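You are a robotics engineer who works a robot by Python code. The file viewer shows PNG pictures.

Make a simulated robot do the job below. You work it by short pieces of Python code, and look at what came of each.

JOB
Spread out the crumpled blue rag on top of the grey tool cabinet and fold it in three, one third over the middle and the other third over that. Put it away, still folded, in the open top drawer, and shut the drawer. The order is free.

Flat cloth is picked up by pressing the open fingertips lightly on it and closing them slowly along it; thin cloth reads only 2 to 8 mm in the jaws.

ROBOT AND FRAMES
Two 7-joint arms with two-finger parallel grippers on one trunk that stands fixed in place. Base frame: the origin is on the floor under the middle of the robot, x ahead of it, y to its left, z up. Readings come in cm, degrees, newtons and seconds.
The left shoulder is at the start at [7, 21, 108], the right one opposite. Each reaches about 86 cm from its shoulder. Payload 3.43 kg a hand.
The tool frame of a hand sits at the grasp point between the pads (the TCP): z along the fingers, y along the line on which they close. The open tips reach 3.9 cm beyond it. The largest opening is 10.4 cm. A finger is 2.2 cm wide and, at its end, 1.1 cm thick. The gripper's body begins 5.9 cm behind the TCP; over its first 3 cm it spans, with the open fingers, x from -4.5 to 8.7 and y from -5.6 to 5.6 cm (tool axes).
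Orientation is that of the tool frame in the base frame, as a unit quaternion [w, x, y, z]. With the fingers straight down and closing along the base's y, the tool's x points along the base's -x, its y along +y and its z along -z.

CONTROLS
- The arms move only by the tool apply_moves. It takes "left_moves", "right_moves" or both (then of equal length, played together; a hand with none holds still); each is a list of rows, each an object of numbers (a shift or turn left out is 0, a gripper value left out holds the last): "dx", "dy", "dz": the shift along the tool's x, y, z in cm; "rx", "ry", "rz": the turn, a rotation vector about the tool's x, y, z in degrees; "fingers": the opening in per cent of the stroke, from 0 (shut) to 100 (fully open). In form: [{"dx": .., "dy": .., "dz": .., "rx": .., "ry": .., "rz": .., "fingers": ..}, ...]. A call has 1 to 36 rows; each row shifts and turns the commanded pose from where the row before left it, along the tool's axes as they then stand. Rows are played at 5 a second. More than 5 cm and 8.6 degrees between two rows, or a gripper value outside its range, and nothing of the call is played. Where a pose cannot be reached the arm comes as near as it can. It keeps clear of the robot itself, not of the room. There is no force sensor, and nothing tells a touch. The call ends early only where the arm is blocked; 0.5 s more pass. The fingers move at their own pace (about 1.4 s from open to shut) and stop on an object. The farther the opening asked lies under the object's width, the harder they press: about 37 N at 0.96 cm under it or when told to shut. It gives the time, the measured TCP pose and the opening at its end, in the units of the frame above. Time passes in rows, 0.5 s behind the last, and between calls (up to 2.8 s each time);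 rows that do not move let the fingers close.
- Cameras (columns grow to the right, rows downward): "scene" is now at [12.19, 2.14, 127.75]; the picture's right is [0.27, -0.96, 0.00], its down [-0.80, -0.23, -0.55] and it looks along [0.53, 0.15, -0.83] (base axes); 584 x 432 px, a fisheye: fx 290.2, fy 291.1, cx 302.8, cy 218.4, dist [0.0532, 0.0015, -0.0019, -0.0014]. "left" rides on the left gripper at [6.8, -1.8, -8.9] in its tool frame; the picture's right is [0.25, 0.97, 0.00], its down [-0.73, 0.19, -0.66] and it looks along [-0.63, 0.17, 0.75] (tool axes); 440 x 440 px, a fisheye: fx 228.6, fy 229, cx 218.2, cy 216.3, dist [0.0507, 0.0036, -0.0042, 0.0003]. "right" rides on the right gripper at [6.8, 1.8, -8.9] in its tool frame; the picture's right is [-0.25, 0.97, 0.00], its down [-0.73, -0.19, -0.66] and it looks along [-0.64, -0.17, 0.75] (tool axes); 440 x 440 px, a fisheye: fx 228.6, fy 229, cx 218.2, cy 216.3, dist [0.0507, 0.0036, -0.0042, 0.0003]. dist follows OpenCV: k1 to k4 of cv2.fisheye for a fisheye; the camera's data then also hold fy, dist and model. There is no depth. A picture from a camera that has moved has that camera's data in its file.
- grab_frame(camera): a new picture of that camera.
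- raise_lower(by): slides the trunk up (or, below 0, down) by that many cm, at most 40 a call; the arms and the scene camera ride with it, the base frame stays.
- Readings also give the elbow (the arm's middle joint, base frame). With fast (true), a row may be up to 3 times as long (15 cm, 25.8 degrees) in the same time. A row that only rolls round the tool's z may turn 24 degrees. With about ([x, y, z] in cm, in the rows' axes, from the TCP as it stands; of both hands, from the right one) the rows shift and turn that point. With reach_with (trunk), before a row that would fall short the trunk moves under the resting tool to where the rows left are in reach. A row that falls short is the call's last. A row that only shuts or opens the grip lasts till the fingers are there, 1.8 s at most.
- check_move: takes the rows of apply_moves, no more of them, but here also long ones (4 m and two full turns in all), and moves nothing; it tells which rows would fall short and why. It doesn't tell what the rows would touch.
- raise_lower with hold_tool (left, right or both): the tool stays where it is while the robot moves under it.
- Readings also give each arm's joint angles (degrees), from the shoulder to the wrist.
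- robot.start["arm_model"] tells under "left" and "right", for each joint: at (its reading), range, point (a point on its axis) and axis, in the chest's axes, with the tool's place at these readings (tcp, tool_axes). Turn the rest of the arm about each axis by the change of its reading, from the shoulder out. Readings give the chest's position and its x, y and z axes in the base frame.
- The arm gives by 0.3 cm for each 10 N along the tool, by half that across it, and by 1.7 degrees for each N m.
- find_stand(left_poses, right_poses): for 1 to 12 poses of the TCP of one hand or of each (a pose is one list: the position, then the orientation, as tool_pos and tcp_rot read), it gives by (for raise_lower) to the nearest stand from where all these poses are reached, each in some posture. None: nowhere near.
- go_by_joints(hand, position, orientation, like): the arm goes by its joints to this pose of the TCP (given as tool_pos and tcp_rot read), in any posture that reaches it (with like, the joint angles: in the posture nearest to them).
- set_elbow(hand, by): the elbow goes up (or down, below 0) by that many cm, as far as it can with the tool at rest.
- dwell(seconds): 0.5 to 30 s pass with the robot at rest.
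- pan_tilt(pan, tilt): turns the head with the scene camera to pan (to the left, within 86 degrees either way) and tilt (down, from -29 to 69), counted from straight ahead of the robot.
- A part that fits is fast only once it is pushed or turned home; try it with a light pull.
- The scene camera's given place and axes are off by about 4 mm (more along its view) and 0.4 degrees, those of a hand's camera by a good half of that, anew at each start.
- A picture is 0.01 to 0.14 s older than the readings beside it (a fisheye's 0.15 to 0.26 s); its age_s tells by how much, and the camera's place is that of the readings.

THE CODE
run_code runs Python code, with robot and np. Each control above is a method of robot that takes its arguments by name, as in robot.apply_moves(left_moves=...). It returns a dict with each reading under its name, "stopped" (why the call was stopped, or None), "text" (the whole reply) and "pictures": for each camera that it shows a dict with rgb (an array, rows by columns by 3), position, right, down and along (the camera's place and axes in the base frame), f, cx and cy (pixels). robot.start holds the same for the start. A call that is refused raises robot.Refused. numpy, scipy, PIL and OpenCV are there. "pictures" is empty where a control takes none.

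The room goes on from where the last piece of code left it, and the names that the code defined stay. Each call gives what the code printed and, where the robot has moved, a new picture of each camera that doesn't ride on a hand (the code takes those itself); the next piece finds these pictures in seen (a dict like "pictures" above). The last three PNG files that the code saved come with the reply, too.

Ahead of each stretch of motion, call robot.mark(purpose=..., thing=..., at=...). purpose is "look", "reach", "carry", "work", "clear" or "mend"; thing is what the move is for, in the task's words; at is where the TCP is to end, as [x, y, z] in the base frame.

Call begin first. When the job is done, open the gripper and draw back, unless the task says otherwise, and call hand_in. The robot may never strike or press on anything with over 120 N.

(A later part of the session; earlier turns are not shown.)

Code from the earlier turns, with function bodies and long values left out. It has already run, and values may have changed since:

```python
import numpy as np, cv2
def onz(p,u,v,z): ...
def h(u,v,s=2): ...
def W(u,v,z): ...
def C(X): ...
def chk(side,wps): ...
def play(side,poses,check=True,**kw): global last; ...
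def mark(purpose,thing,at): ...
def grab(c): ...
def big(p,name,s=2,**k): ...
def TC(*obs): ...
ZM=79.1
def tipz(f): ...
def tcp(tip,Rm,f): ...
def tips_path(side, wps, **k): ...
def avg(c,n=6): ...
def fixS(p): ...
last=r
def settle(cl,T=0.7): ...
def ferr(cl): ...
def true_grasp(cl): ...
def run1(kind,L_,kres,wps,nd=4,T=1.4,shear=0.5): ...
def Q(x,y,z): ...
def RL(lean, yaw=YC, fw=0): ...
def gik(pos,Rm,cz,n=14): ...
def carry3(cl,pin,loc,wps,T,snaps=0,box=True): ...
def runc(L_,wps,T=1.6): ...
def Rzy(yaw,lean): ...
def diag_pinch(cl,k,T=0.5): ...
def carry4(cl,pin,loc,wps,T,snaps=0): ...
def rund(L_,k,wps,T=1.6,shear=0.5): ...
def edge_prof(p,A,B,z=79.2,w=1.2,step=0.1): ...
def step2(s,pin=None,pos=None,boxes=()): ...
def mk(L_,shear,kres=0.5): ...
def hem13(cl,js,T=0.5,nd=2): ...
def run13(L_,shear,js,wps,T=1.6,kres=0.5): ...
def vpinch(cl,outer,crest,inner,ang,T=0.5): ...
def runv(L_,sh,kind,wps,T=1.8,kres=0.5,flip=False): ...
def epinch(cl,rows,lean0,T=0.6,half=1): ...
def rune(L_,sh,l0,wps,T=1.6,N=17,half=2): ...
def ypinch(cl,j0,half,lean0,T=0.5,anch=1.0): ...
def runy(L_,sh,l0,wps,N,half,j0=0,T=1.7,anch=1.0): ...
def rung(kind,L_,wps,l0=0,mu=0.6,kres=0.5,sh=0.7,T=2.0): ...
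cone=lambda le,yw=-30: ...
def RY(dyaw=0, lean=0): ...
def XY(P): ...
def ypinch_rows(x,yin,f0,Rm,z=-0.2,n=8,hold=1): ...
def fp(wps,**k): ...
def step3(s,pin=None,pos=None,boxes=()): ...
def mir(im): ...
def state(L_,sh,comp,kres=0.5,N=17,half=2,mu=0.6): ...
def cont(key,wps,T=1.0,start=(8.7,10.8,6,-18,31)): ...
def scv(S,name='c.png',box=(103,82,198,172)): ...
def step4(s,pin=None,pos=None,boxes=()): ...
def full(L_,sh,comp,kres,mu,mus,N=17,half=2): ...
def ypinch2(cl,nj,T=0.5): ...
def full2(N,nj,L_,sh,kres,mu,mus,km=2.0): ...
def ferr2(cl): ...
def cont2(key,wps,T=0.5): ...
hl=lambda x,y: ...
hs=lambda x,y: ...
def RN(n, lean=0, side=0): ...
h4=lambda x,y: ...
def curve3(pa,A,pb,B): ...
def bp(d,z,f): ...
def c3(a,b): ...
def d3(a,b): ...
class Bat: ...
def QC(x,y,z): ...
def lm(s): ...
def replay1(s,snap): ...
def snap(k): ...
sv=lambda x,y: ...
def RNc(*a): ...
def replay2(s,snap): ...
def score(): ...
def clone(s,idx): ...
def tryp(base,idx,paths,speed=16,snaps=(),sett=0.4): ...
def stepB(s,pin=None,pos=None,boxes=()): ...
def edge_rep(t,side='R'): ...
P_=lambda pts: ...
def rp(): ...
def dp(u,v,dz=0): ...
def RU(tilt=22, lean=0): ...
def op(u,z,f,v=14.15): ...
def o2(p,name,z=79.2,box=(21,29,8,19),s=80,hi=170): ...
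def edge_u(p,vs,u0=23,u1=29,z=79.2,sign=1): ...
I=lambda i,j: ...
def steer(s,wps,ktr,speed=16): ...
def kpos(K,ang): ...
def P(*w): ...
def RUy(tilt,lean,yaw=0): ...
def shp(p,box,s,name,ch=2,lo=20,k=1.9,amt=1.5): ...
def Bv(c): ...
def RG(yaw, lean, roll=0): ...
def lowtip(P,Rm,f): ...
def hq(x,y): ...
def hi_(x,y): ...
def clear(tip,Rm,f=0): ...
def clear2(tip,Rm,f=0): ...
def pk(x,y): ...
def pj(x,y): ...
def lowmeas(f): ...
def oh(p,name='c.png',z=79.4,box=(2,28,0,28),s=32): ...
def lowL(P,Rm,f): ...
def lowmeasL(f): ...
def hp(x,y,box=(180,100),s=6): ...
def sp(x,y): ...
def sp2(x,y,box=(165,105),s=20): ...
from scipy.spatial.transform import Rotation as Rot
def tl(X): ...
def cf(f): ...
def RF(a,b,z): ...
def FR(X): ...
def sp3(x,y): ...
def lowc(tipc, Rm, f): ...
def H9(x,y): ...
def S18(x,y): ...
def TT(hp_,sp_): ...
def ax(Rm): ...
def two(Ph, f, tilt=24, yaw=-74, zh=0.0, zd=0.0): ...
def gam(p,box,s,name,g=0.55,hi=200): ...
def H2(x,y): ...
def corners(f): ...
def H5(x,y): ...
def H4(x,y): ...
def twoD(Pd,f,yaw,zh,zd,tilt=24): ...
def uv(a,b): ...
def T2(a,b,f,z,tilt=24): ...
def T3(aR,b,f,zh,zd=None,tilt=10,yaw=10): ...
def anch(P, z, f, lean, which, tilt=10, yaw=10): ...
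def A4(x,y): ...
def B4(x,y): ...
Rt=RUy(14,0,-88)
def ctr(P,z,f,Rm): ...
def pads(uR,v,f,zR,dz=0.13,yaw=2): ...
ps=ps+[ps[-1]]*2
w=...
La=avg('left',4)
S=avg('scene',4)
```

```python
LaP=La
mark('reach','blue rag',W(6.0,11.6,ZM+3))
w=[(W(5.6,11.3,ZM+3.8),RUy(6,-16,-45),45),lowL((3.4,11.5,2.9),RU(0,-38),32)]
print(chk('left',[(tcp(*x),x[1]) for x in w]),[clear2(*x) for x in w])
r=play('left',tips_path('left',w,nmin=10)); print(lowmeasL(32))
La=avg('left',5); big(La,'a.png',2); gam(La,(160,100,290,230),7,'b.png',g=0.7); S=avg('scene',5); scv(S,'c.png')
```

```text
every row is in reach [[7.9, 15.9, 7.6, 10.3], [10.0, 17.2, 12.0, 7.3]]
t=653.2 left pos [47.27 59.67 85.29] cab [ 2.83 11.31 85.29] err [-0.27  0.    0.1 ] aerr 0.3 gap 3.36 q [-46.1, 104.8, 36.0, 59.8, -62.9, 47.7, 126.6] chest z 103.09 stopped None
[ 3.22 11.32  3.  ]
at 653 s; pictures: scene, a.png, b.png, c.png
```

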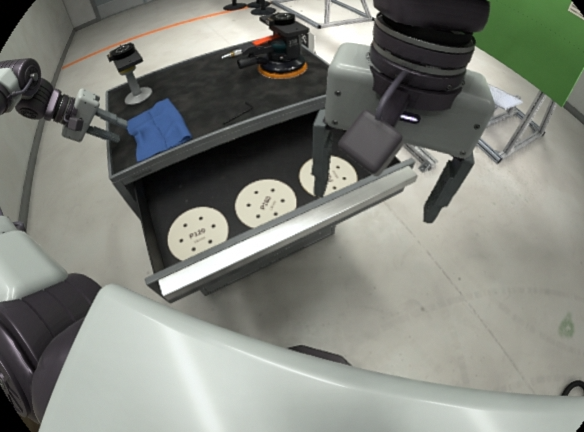

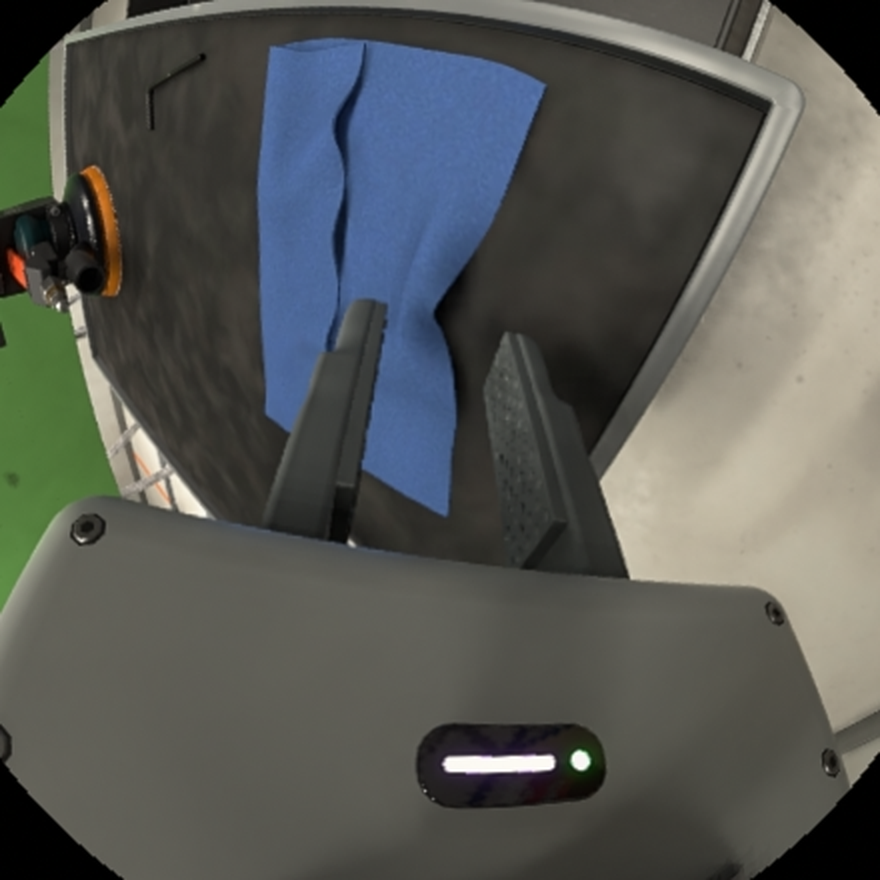

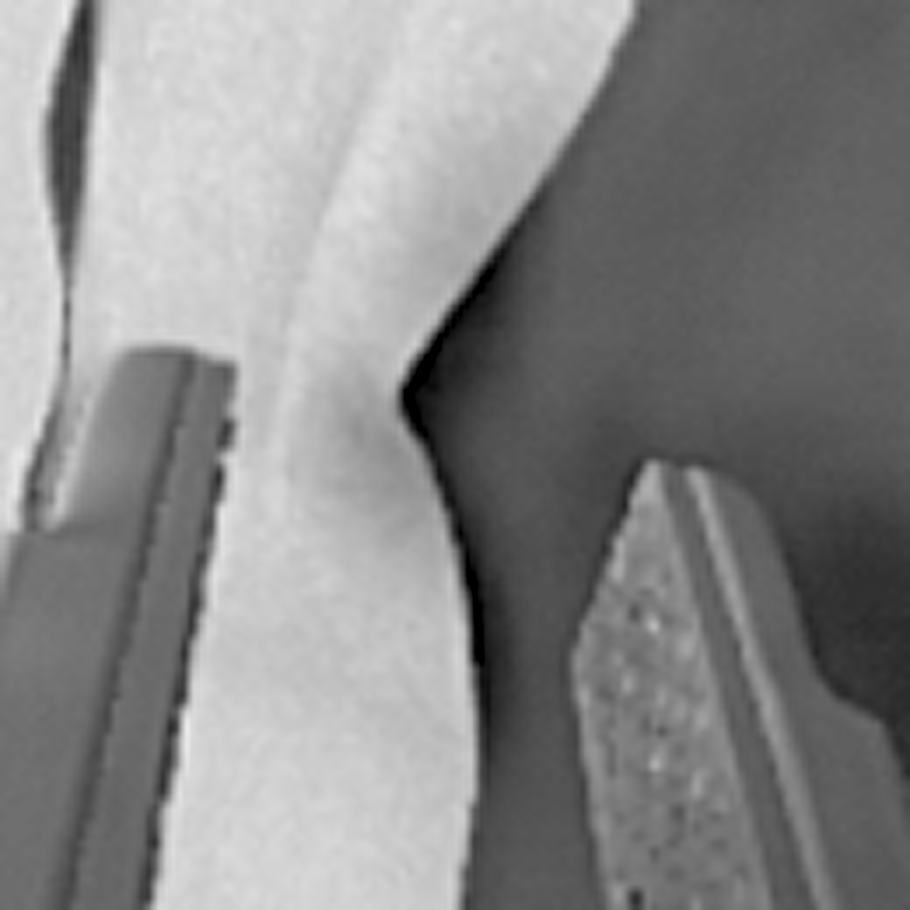

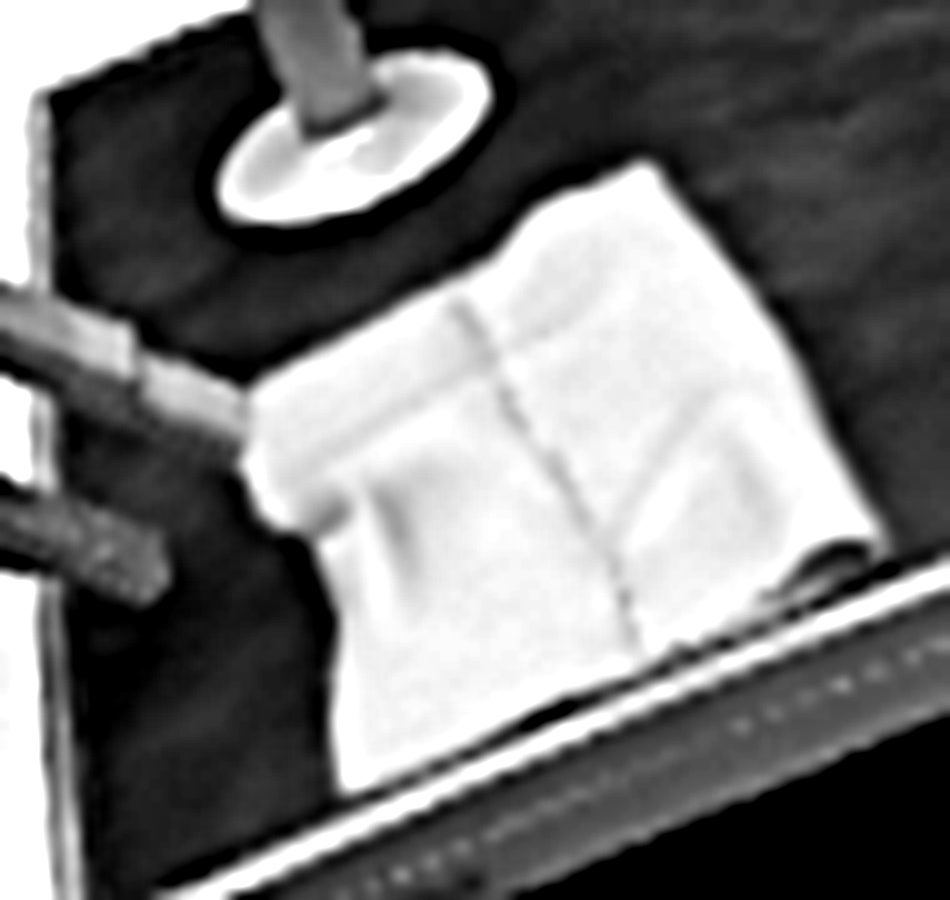

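```python
Sf=fixS(S)
def H7(x,y): return (160+x/7-0.5,100+y/7-0.5)
print(TC((La,*H7(402,398)),(LaP,*h(472,303))))
for b in [(315,543),(305,535),(322,560)]:
    X,e=TC((La,*H7(402,398)),(Sf,*sp(*b))); print(b,np.round(X-[0,0,ZM],2),e)
for name,(x,y) in dict(ap=(402,398),f1=(470,295),f2=(545,185),f3=(635,15),b1=(445,490),b2=(475,620),b3=(480,760)).items():
    print(name,[np.round(C(onz(La,*H7(x,y),ZM+z))[:2],2).tolist() for z in (0.1,0.8,1.5,2.2)])
for name,(x,y) in dict(a=(330,610),b=(322,565),c=(310,540),d=(270,525),e=(245,470)).items():
    print(name,[np.round(C(onz(Sf,*sp(x,y),ZM+z))[:2],2).tolist() for z in (0.1,0.8,1.5,2.2)])
shp(S,(115,118,155,158),22,'b.png')
```

```text
(array([ 6.94, 11.95, 80.04]), [0.04, 0.04])
(315, 543) [ 6.55 11.6   1.45] [0.04, 0.04]
(305, 535) [ 6.4  11.47  1.81] [0.03, 0.03]
(322, 560) [ 6.62 11.66  1.05] [0.23, 0.23]
ap [[7.42, 12.39], [6.99, 12.0], [6.56, 11.61], [6.13, 11.22]]
f1 [[6.96, 10.88], [6.55, 10.56], [6.15, 10.25], [5.74, 9.93]]
f2 [[6.49, 9.39], [6.11, 9.15], [5.73, 8.91], [5.35, 8.67]]
f3 [[6.13, 7.41], [5.76, 7.27], [5.4, 7.12], [5.03, 6.98]]
b1 [[6.53, 13.13], [6.15, 12.7], [5.76, 12.28], [5.38, 11.85]]
b2 [[5.64, 14.4], [5.3, 13.91], [4.96, 13.42], [4.62, 12.93]]
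b3 [[4.97, 16.06], [4.66, 15.49], [4.36, 14.92], [4.05, 14.34]]
a [[6.27, 10.51], [6.48, 9.48], [6.69, 8.44], [6.9, 7.41]]
b [[6.23, 12.54], [6.44, 11.48], [6.65, 10.42], [6.86, 9.35]]
c [[6.0, 13.86], [6.21, 12.77], [6.43, 11.69], [6.64, 10.6]]
d [[4.95, 15.31], [5.18, 14.21], [5.41, 13.1], [5.65, 11.99]]
e [[4.41, 18.39], [4.65, 17.24], [4.9, 16.08], [5.14, 14.92]]
at 653 s; pictures: b.png
```

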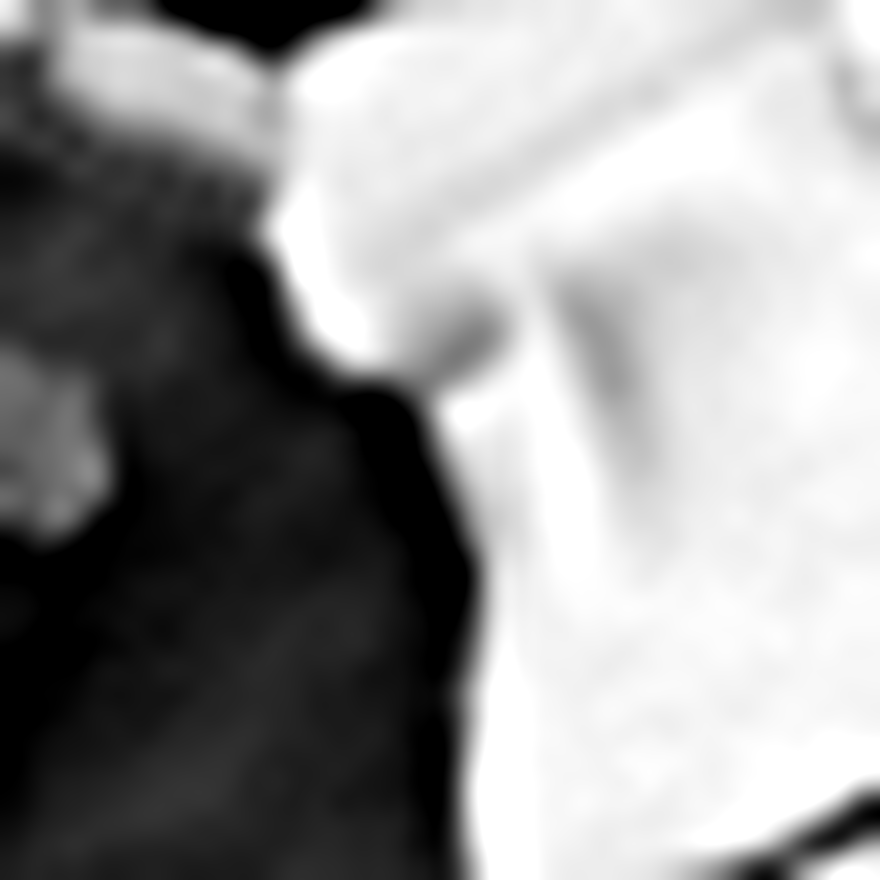

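```python
Rs=RUy(0,-37,10)
w=[lowL((5.0,11.5,1.3),Rs,28),lowL((5.6,11.6,0.55),Rs,26),lowL((6.6,11.78,0.52),Rs,26)]
print(chk('left',[(tcp(*x),x[1]) for x in w]),[clear2(*x) for x in w])
r=play('left',tips_path('left',w,nmin=8)); print(lowmeasL(26))
La=avg('left',3); gam(La,(170,110,280,220),8,'a.png',g=0.7); S=avg('scene',3); shp(S,(115,118,155,158),22,'b.png')
```

```text
every row is in reach [[9.6, 16.7, 11.4, 5.7], [9.4, 16.5, 10.8, 4.8], [8.9, 16.2, 10.1, 4.8]]
t=655.5 left pos [49.74 57.36 82.49] cab [ 6.2  11.46 82.49] err [-0.09 -0.24 -0.06] aerr 0.6 gap 2.64 q [-48.9, 99.8, 41.7, 72.8, -53.9, 32.8, 145.4] chest z 103.09 stopped None
[ 6.73 11.58  0.47]
at 655 s; pictures: scene, a.png, b.png
```

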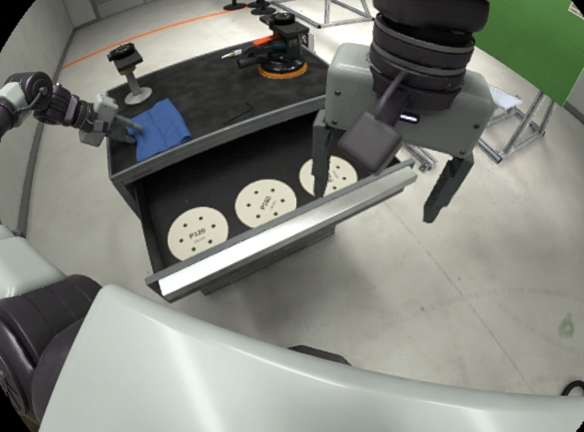

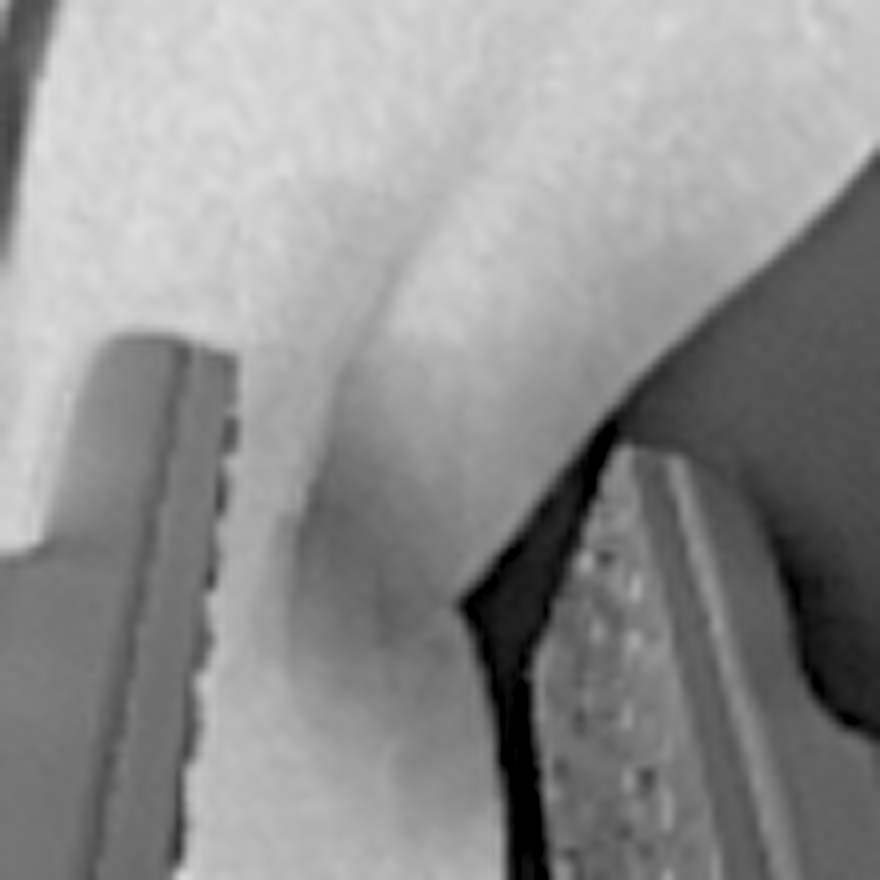

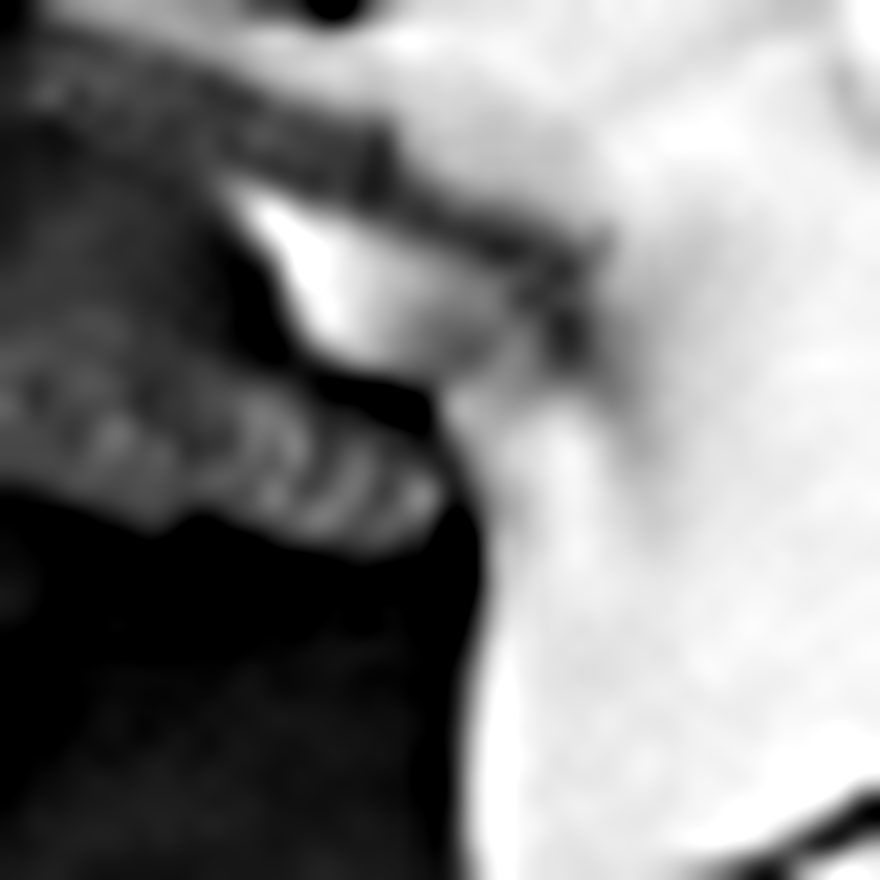

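```python
Sf=fixS(S)
P0=np.array(last['left_tool_pos']); q=last['left_tcp_rot']; Rm=Rot.from_quat([q[1],q[2],q[3],q[0]]).as_matrix()
def H8(x,y): return (170+x/8-0.5,110+y/8-0.5)
def S22(x,y): return (115+x/22-0.5,118+y/22-0.5)
print(tipz(26))
for name,(x,y) in dict(ap=(460,603),fl=(612,420),bk=(505,800),tipf=(622,445),tipb=(533,670),crest=(292,600)).items():
    print(name,[(np.round(C(onz(La,*H8(x,y),ZM+z))[:2],2).tolist(),tl(onz(La,*H8(x,y),ZM+z))) for z in (0.5,1.0,1.5,2.0)])
for a,b in [((460,603),(432,393)),((622,445),(400,550)),((533,670),(445,495))]:
    X,e=TC((La,*H8(*a)),(Sf,*S22(*b))); print(np.round(X-[0,0,ZM],2),e,tl(W(*X)))
```

```text
2.6467582
ap [([7.28, 12.44], [-0.75, 0.79, 3.04]), ([7.1, 12.06], [-0.42, 0.67, 2.5]), ([6.92, 11.68], [-0.08, 0.56, 1.96]), ([6.75, 11.31], [0.26, 0.44, 1.41])]
fl [([6.96, 10.3], [1.29, 1.31, 2.62]), ([6.8, 10.02], [1.54, 1.17, 2.1]), ([6.64, 9.74], [1.79, 1.04, 1.57]), ([6.47, 9.46], [2.03, 0.9, 1.05])]
bk [([6.1, 13.64], [-2.14, 1.55, 2.47]), ([5.98, 13.21], [-1.74, 1.4, 1.96]), ([5.85, 12.78], [-1.34, 1.25, 1.44]), ([5.73, 12.35], [-0.94, 1.1, 0.92])]
tipf [([6.8, 10.41], [1.16, 1.42, 2.54]), ([6.65, 10.12], [1.41, 1.28, 2.02]), ([6.49, 9.84], [1.66, 1.14, 1.49]), ([6.34, 9.55], [1.92, 0.99, 0.97])]
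tipb [([6.48, 12.46], [-0.91, 1.41, 2.57]), ([6.34, 12.08], [-0.57, 1.26, 2.05]), ([6.2, 11.7], [-0.22, 1.12, 1.53]), ([6.06, 11.32], [0.12, 0.98, 1.0])]
crest [([8.61, 13.58], [-1.65, -0.4, 3.96]), ([8.37, 13.15], [-1.28, -0.47, 3.38]), ([8.13, 12.72], [-0.9, -0.53, 2.79]), ([7.89, 12.29], [-0.52, -0.59, 2.2])]
[ 6.74 11.37  1.77] [0.11, 0.11] [0.2, 0.58, 1.6]
[6.16 9.58 1.42] [0.4, 0.4] [1.86, 1.48, 1.33]
[ 6.31 12.49 -0.06] [0.41, 0.41] [-0.97, 1.88, 2.92]
at 655 s; pictures: none, as the robot has not moved
```

```python
w=[lowL((7.0,11.9,0.55),Rs,22),lowL((7.1,11.92,0.62),Rs,0)]
ps=tips_path('left',w,nmin=6); ps=ps+[ps[-1]]*2
r=play('left',ps); print(lowmeasL(0))
La=avg('left',2); gam(La,(170,110,280,220),8,'a.png',g=0.7); S=avg('scene',2); scv(S,'b.png')
```

```text
t=657.5 left pos [49.41 57.76 81.46] cab [ 5.69 11.51 81.46] err [-0.2  -0.05 -0.02] aerr 0.6 gap 0.19 q [-50.4, 99.5, 41.1, 72.2, -52.0, 33.6, 145.2] chest z 103.1 stopped None
[ 7.01 11.74  0.61]
at 658 s; pictures: scene, a.png, b.png
```

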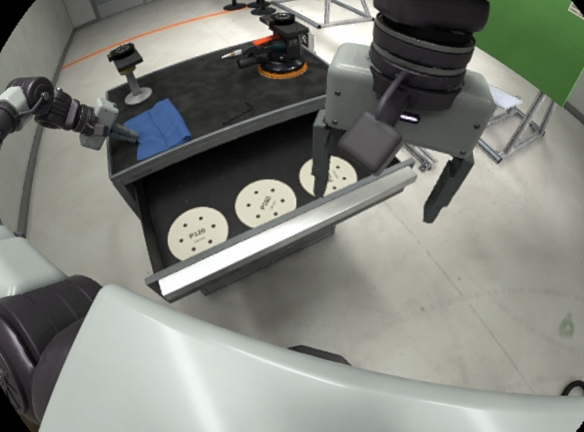

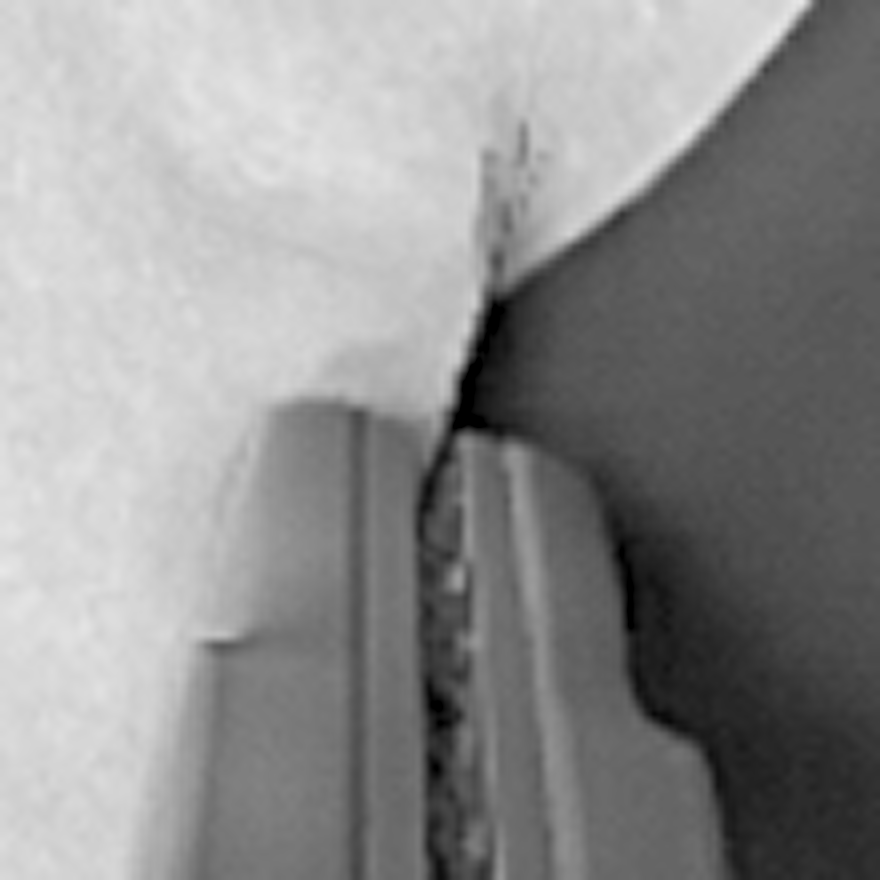

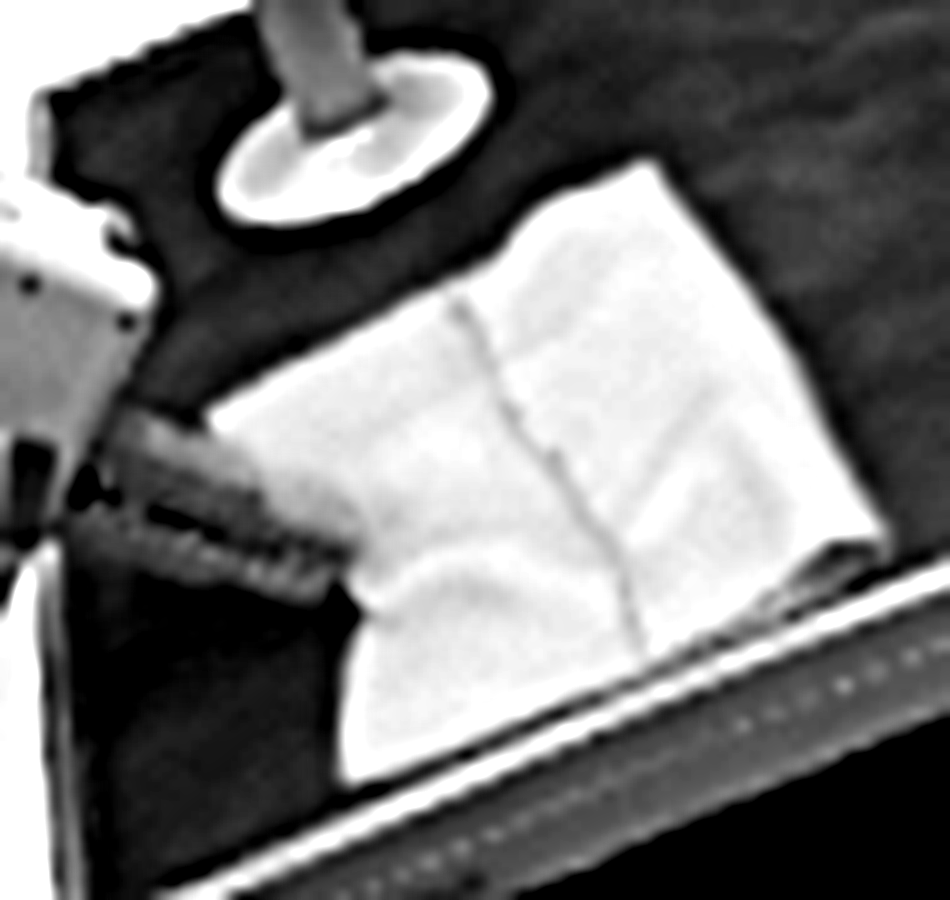

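```python
mark('work','blue rag',W(11,12.3,ZM+8.5))
w=[(W(6.3,11.95,ZM+1.3),RUy(0,-42,8),0),(W(4.7,12.5,ZM+1.7),RUy(0,-46,6),0)]
print(chk('left',[(tcp(*x),x[1]) for x in w]),[clear2(*x) for x in w])
r=play('left',tips_path('left',w,nmin=6))
La=avg('left',2); big(La,'a.png',2); S=avg('scene',3); scv(S,'b.png'); oh(fixS(S),'c.png',z=79.2,box=(0,28,-1,27),s=32)
```

```text
every row is in reach [[9.5, 16.6, 11.5, 3.6], [10.1, 16.7, 13.0, 3.3]]
t=659.0 left pos [48.07 59.96 82.35] cab [ 3.18 12.08 82.35] err [-0.14 -0.21  0.02] aerr 0.6 gap 0.19 q [-51.1, 97.4, 39.8, 64.7, -48.7, 45.7, 137.2] chest z 103.09 stopped None
[ 19.43 -53.89 122.89]
at 659 s; pictures: scene, a.png, b.png, c.png
```

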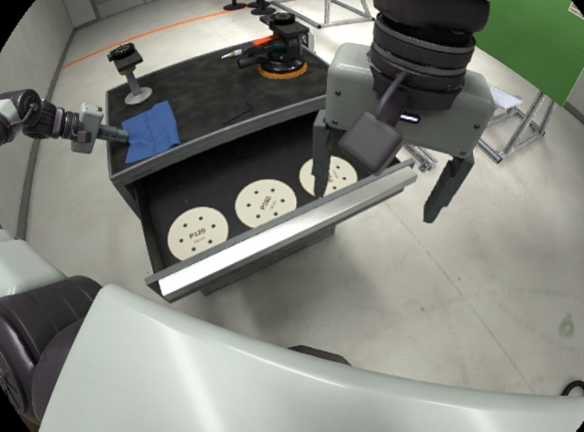

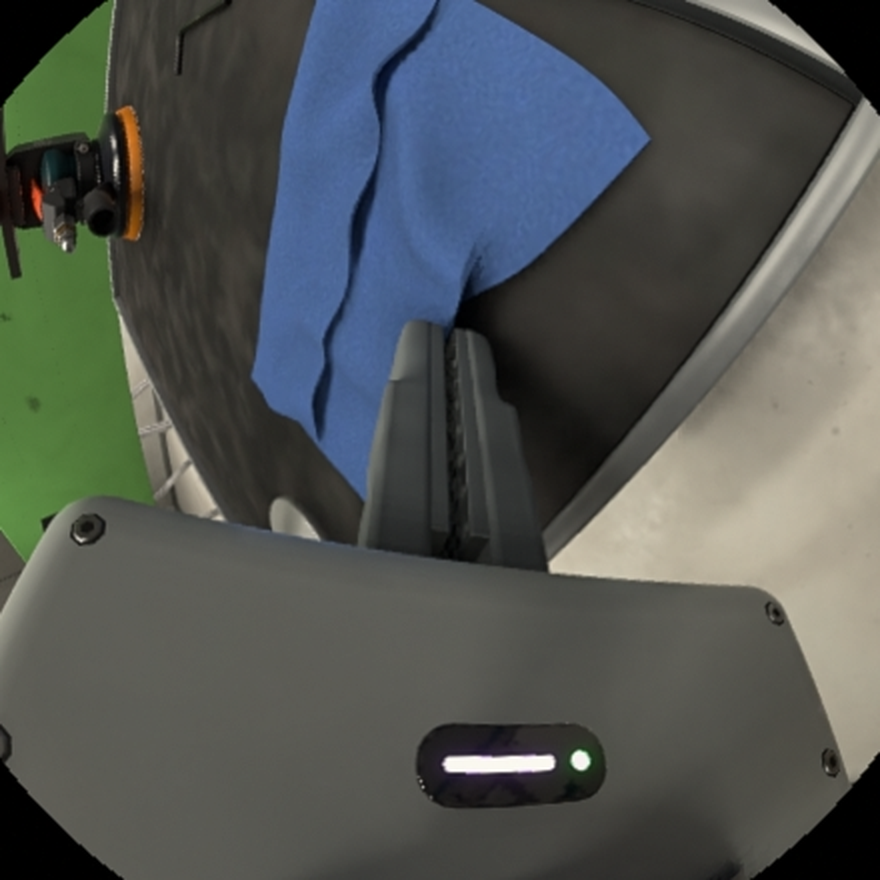

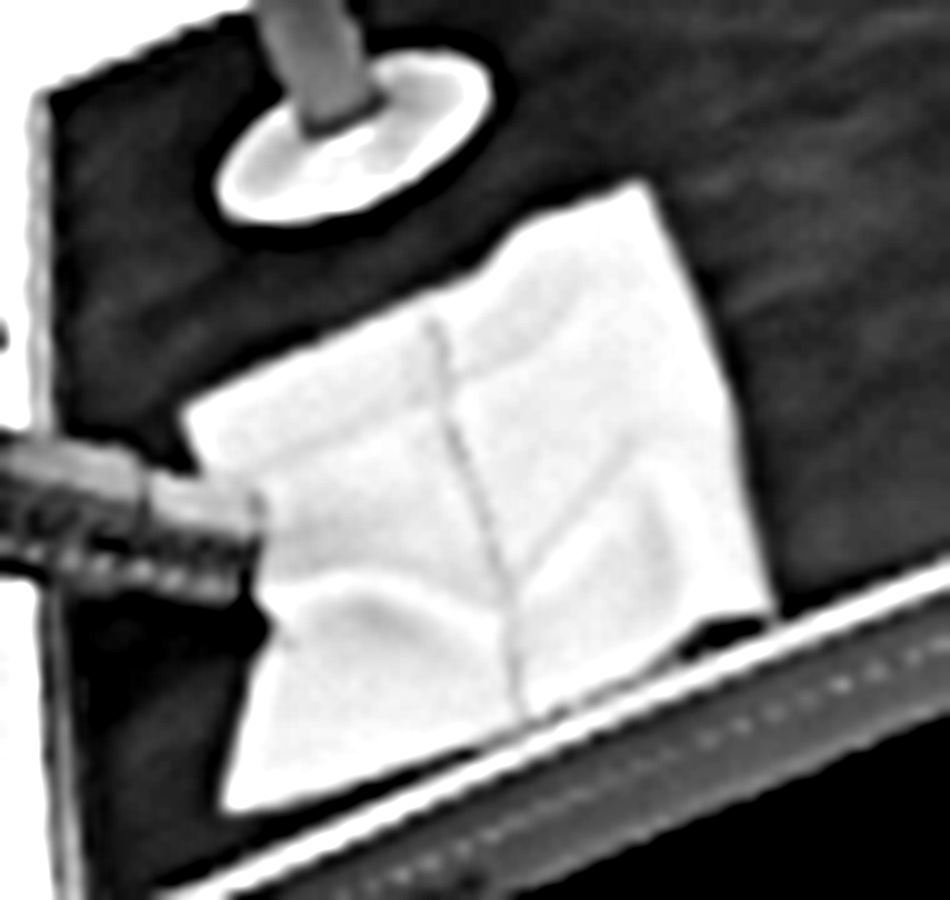

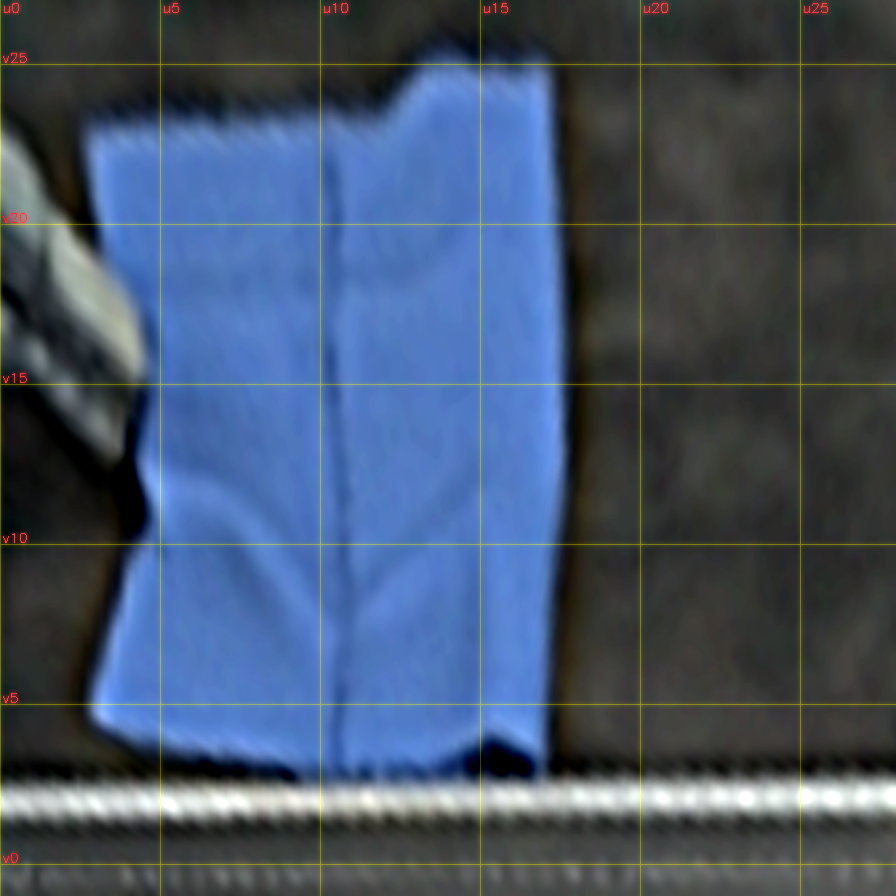

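```python
H0=10.2
w=[(W(H0-4.6,12.3,ZM+4.0),RUy(0,-42,4),0),(W(H0-2.4,12.2,ZM+5.7),RUy(0,-28,2),0),(W(H0-0.3,12.1,ZM+6.3),RUy(0,-12,1),0)]
print(chk('left',[(tcp(*x),x[1]) for x in w]),[clear2(*x) for x in w])
r=play('left',tips_path('left',w,nmin=10))
La=avg('left',2); big(La,'a.png',2); S=avg('scene',3); scv(S,'b.png')
```

```text
every row is in reach [[9.2, 16.3, 11.7, 6.3], [8.3, 15.8, 9.4, 10.2], [8.4, 15.9, 8.8, 13.1]]
t=661.3 left pos [52.16 55.48 87.5 ] cab [ 9.24 11.88 87.5 ] err [-0.29 -0.   -0.06] aerr 0.6 gap 0.19 q [-49.6, 125.8, 31.1, 61.3, -68.1, 39.1, 140.2] chest z 103.15 stopped None
at 661 s; pictures: scene, a.png, b.png
```

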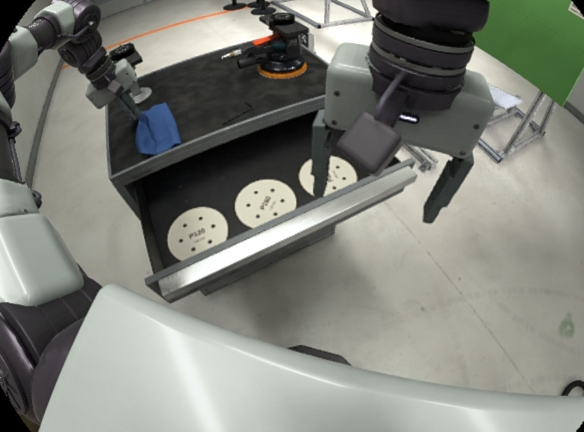

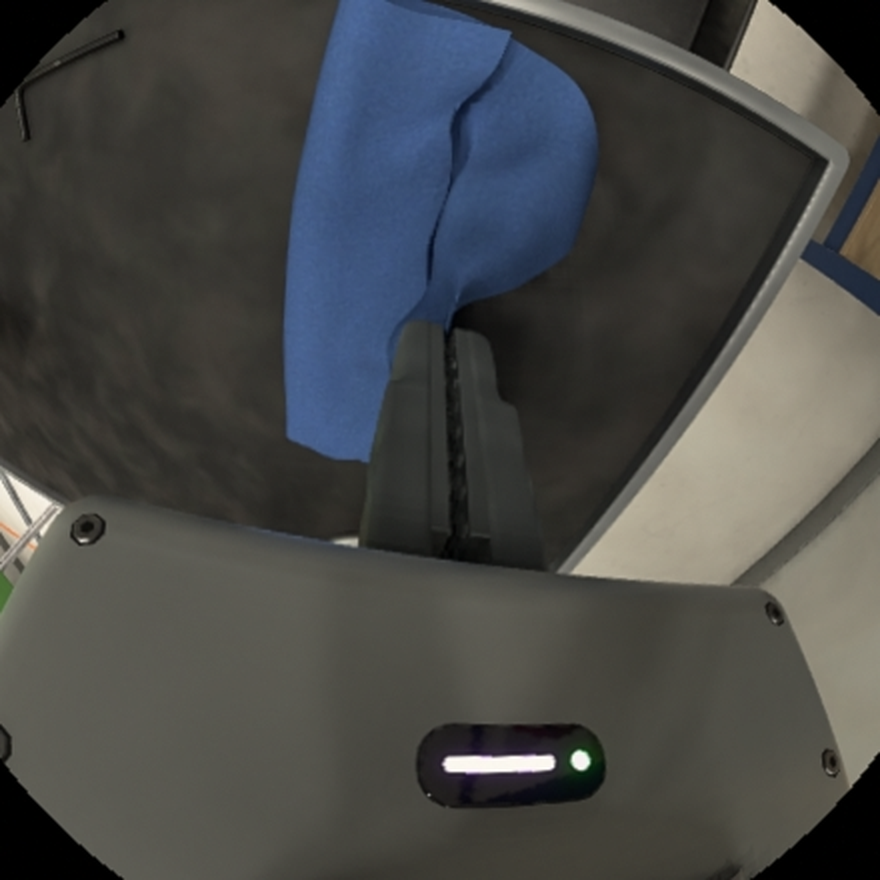

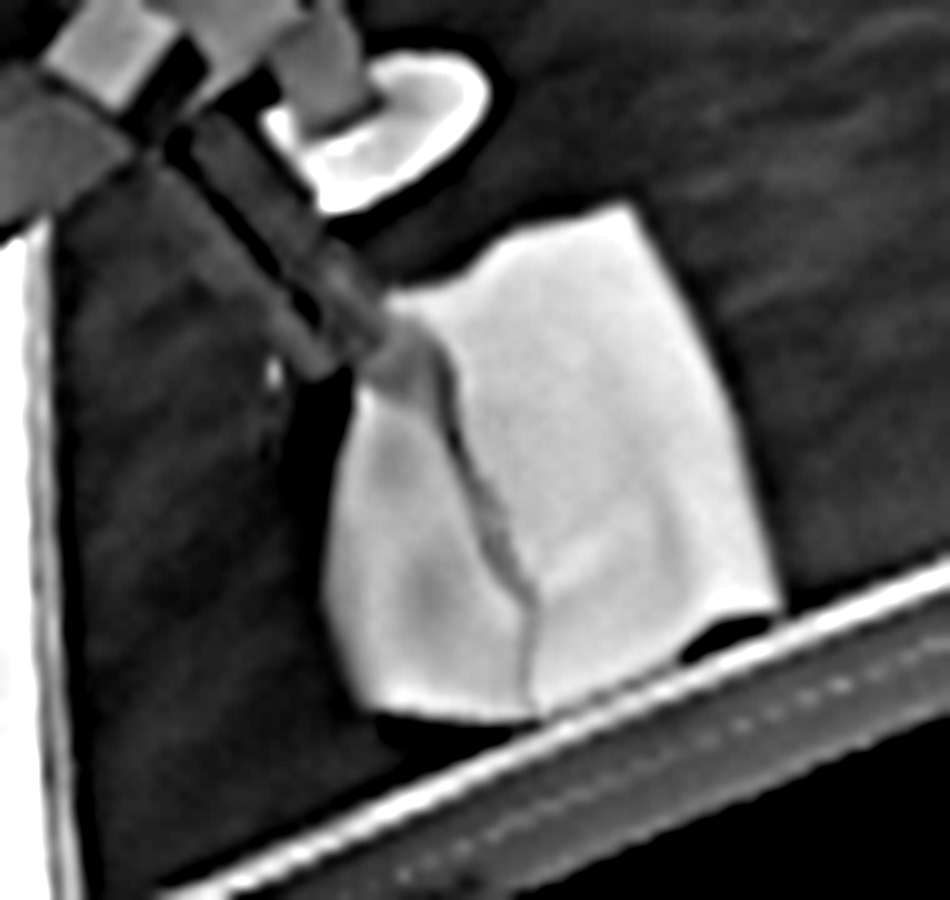

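```python
w=[(W(H0+1.8,11.7,ZM+6.3),RUy(0,0,0),0),(W(H0+4.2,11.4,ZM+5.6),RUy(0,12,0),0)]
print(chk('left',[(tcp(*x),x[1]) for x in w]),[clear2(*x) for x in w])
for L in (18,24,30):
    print(L,chk('left',[(tcp(W(H0+5.5,11.3,ZM+2.5),RUy(0,L,0),0),RUy(0,L,0))])[:200])
```

```text
left hand would fall short: row 2 (row 2: joint 1, 2, 5 at its end (1 is at the shoulder); short by 0.6 cm and 2.0 degrees; another posture of the arm reaches the last pose; with reach_with the robot looks for a place from which the rows are in reach) [[8.8, 16.5, 9.2, 14.4], [9.3, 17.2, 9.7, 12.4]]
18 left hand would fall short: row 1 (row 1: joint 1, 2 at its end (1 is at the shoulder); short by 1.9 cm and 8.0 degrees; another posture of the arm reaches the last pose; with reach_with the robot loo
24 left hand would fall short: row 1 (row 1: joint 1, 2, 5 at its end (1 is at the shoulder); short by 2.9 cm and 13.0 degrees; another posture of the arm reaches the last pose; with reach_with the robot
30 left hand would fall short: row 1 (row 1: joint 1, 2, 5 at its end (1 is at the shoulder); short by 3.7 cm and 19.0 degrees; another posture of the arm reaches the last pose; with reach_with the robot
at 661 s; pictures: scene
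```

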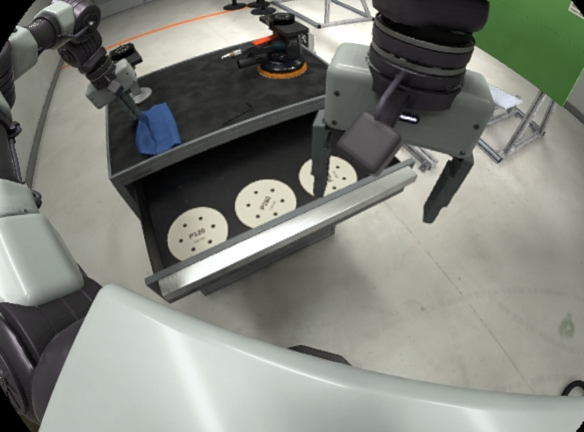

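```python
w=[(W(H0+1.8,11.7,ZM+6.3),RUy(0,0,0),0),(W(H0+4.2,11.4,ZM+5.6),RUy(0,8,0),0)]
print(chk('left',[(tcp(*x),x[1]) for x in w]))
r=play('left',tips_path('left',w,nmin=7))
La=avg('left',2); big(La,'a.png',2); S=avg('scene',3); scv(S,'b.png')
```

```text
every row is in reach
t=663.4 left pos [55.52 51.11 87.08] cab [14.71 11.24 87.08] err [-0.11 -0.12  0.2 ] aerr 0.5 gap 0.19 q [-61.9, 146.3, 28.2, 47.5, -79.1, 41.6, 137.8] chest z 102.96 stopped None
at 664 s; pictures: scene, a.png, b.png
```

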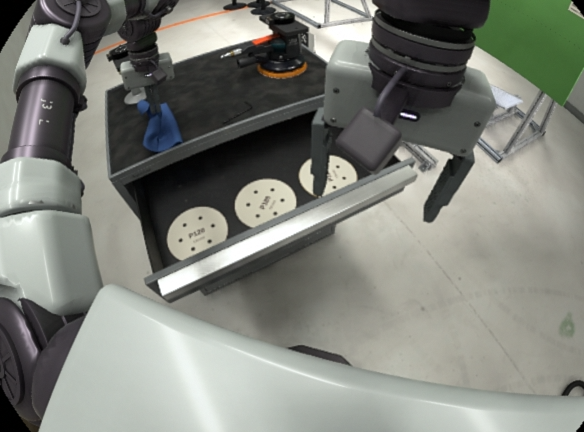

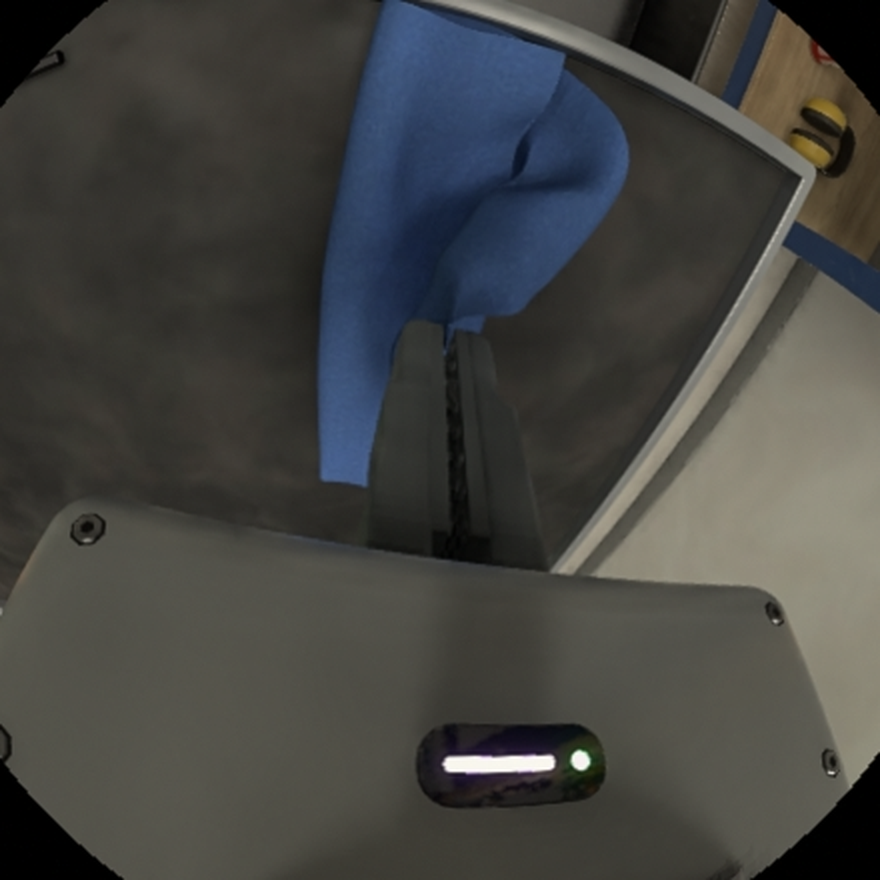

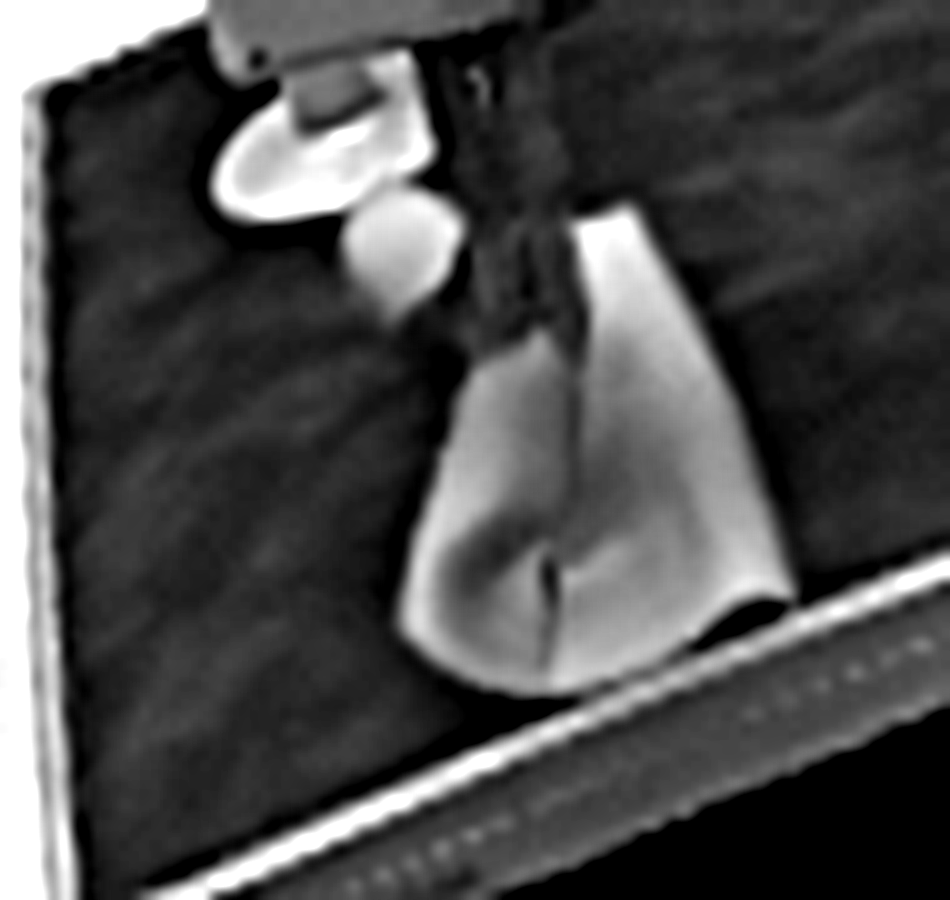

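```python
def quat(Rm):
    q=Rot.from_matrix(Rm).as_quat(); return [q[3],q[0],q[1],q[2]]
for L in (20,35,50):
  for t_ in (0,20):
    Rm=RUy(t_,L,0); p=tcp(W(H0+3,11.3,ZM+4),Rm,0)
    try:
        r=robot.find_stand(left_poses=[list(map(float,p))+list(map(float,quat(Rm)))]); print(L,t_,r['text'][:220])
    except Exception as e: print(L,t_,'ref',e)
am=robot.start['arm_model']['left']
print({k:(v if k in('tcp',) else None) for k,v in am.items()} if isinstance(am,dict) else am)
print(last['trunk travel left (down, up)'], last['left_elbow'], C(np.array(last['left_elbow'])))
```

```text
20 0 by: 0.0
20 20 by: 0.0
35 0 by: 0.0
35 20 by: 0.0
50 0 by: None
50 20 by: 0.0
{'at': None, 'range': None, 'point': None, 'axis': None, 'slides': None, 'tcp': [35.29, 36.62, -1.44], 'tool_axes': None}
[-52.5, 41.5] [35.21, 39.39, 114.95] [  8.92916506 -11.4838239  114.95      ]
at 664 s; pictures: scene
```

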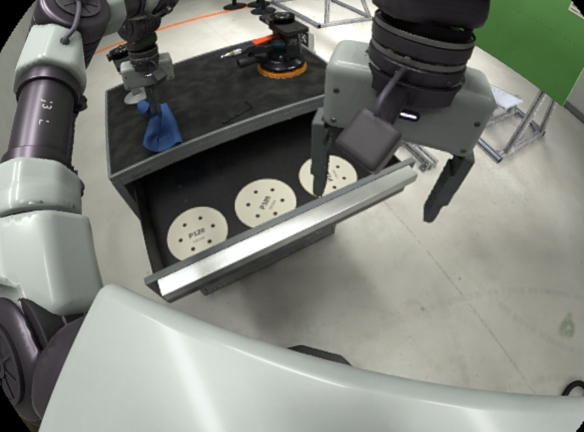

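```python
S=avg('scene'); L=avg('left')
big(S,'a.png',2); big(L,'b.png',2); scv(S,'c.png')
print(last['text'])
```

```text
t: 663.4
left_tool_pos: [55.52, 51.11, 87.08]
left_tcp_rot: [-0.022, -0.376, 0.924, 0.063]
left_finger_gap: 0.19
left_joint angles: [-61.9, 146.3, 28.2, 47.5, -79.1, 41.6, 137.8]
left_elbow: [35.21, 39.39, 114.95]
right_tool_pos: [30.75, 0.19, 102.91]
right_tcp_rot: [0.0, -0.001, 1.0, 0.0]
right_finger_gap: 10.39
right_joint angles: [140.2, 11.0, -85.6, 119.9, -71.8, 48.5, -150.9]
right_elbow: [29.4, -24.77, 130.54]
left joints allow a turn about the tool's z of: [310.0, -30.0]
trunk travel left (down, up): [-52.5, 41.5]
chest position: [0.4, 0.08, 102.96]
chest axes: [[1.0, 0.0, -0.0037], [0.0, 1.0, -0.0016], [0.0037, 0.0016, 1.0]]
head pan, tilt: [15.9, 56.4]
at 664 s; pictures: a.png, b.png, c.png
```

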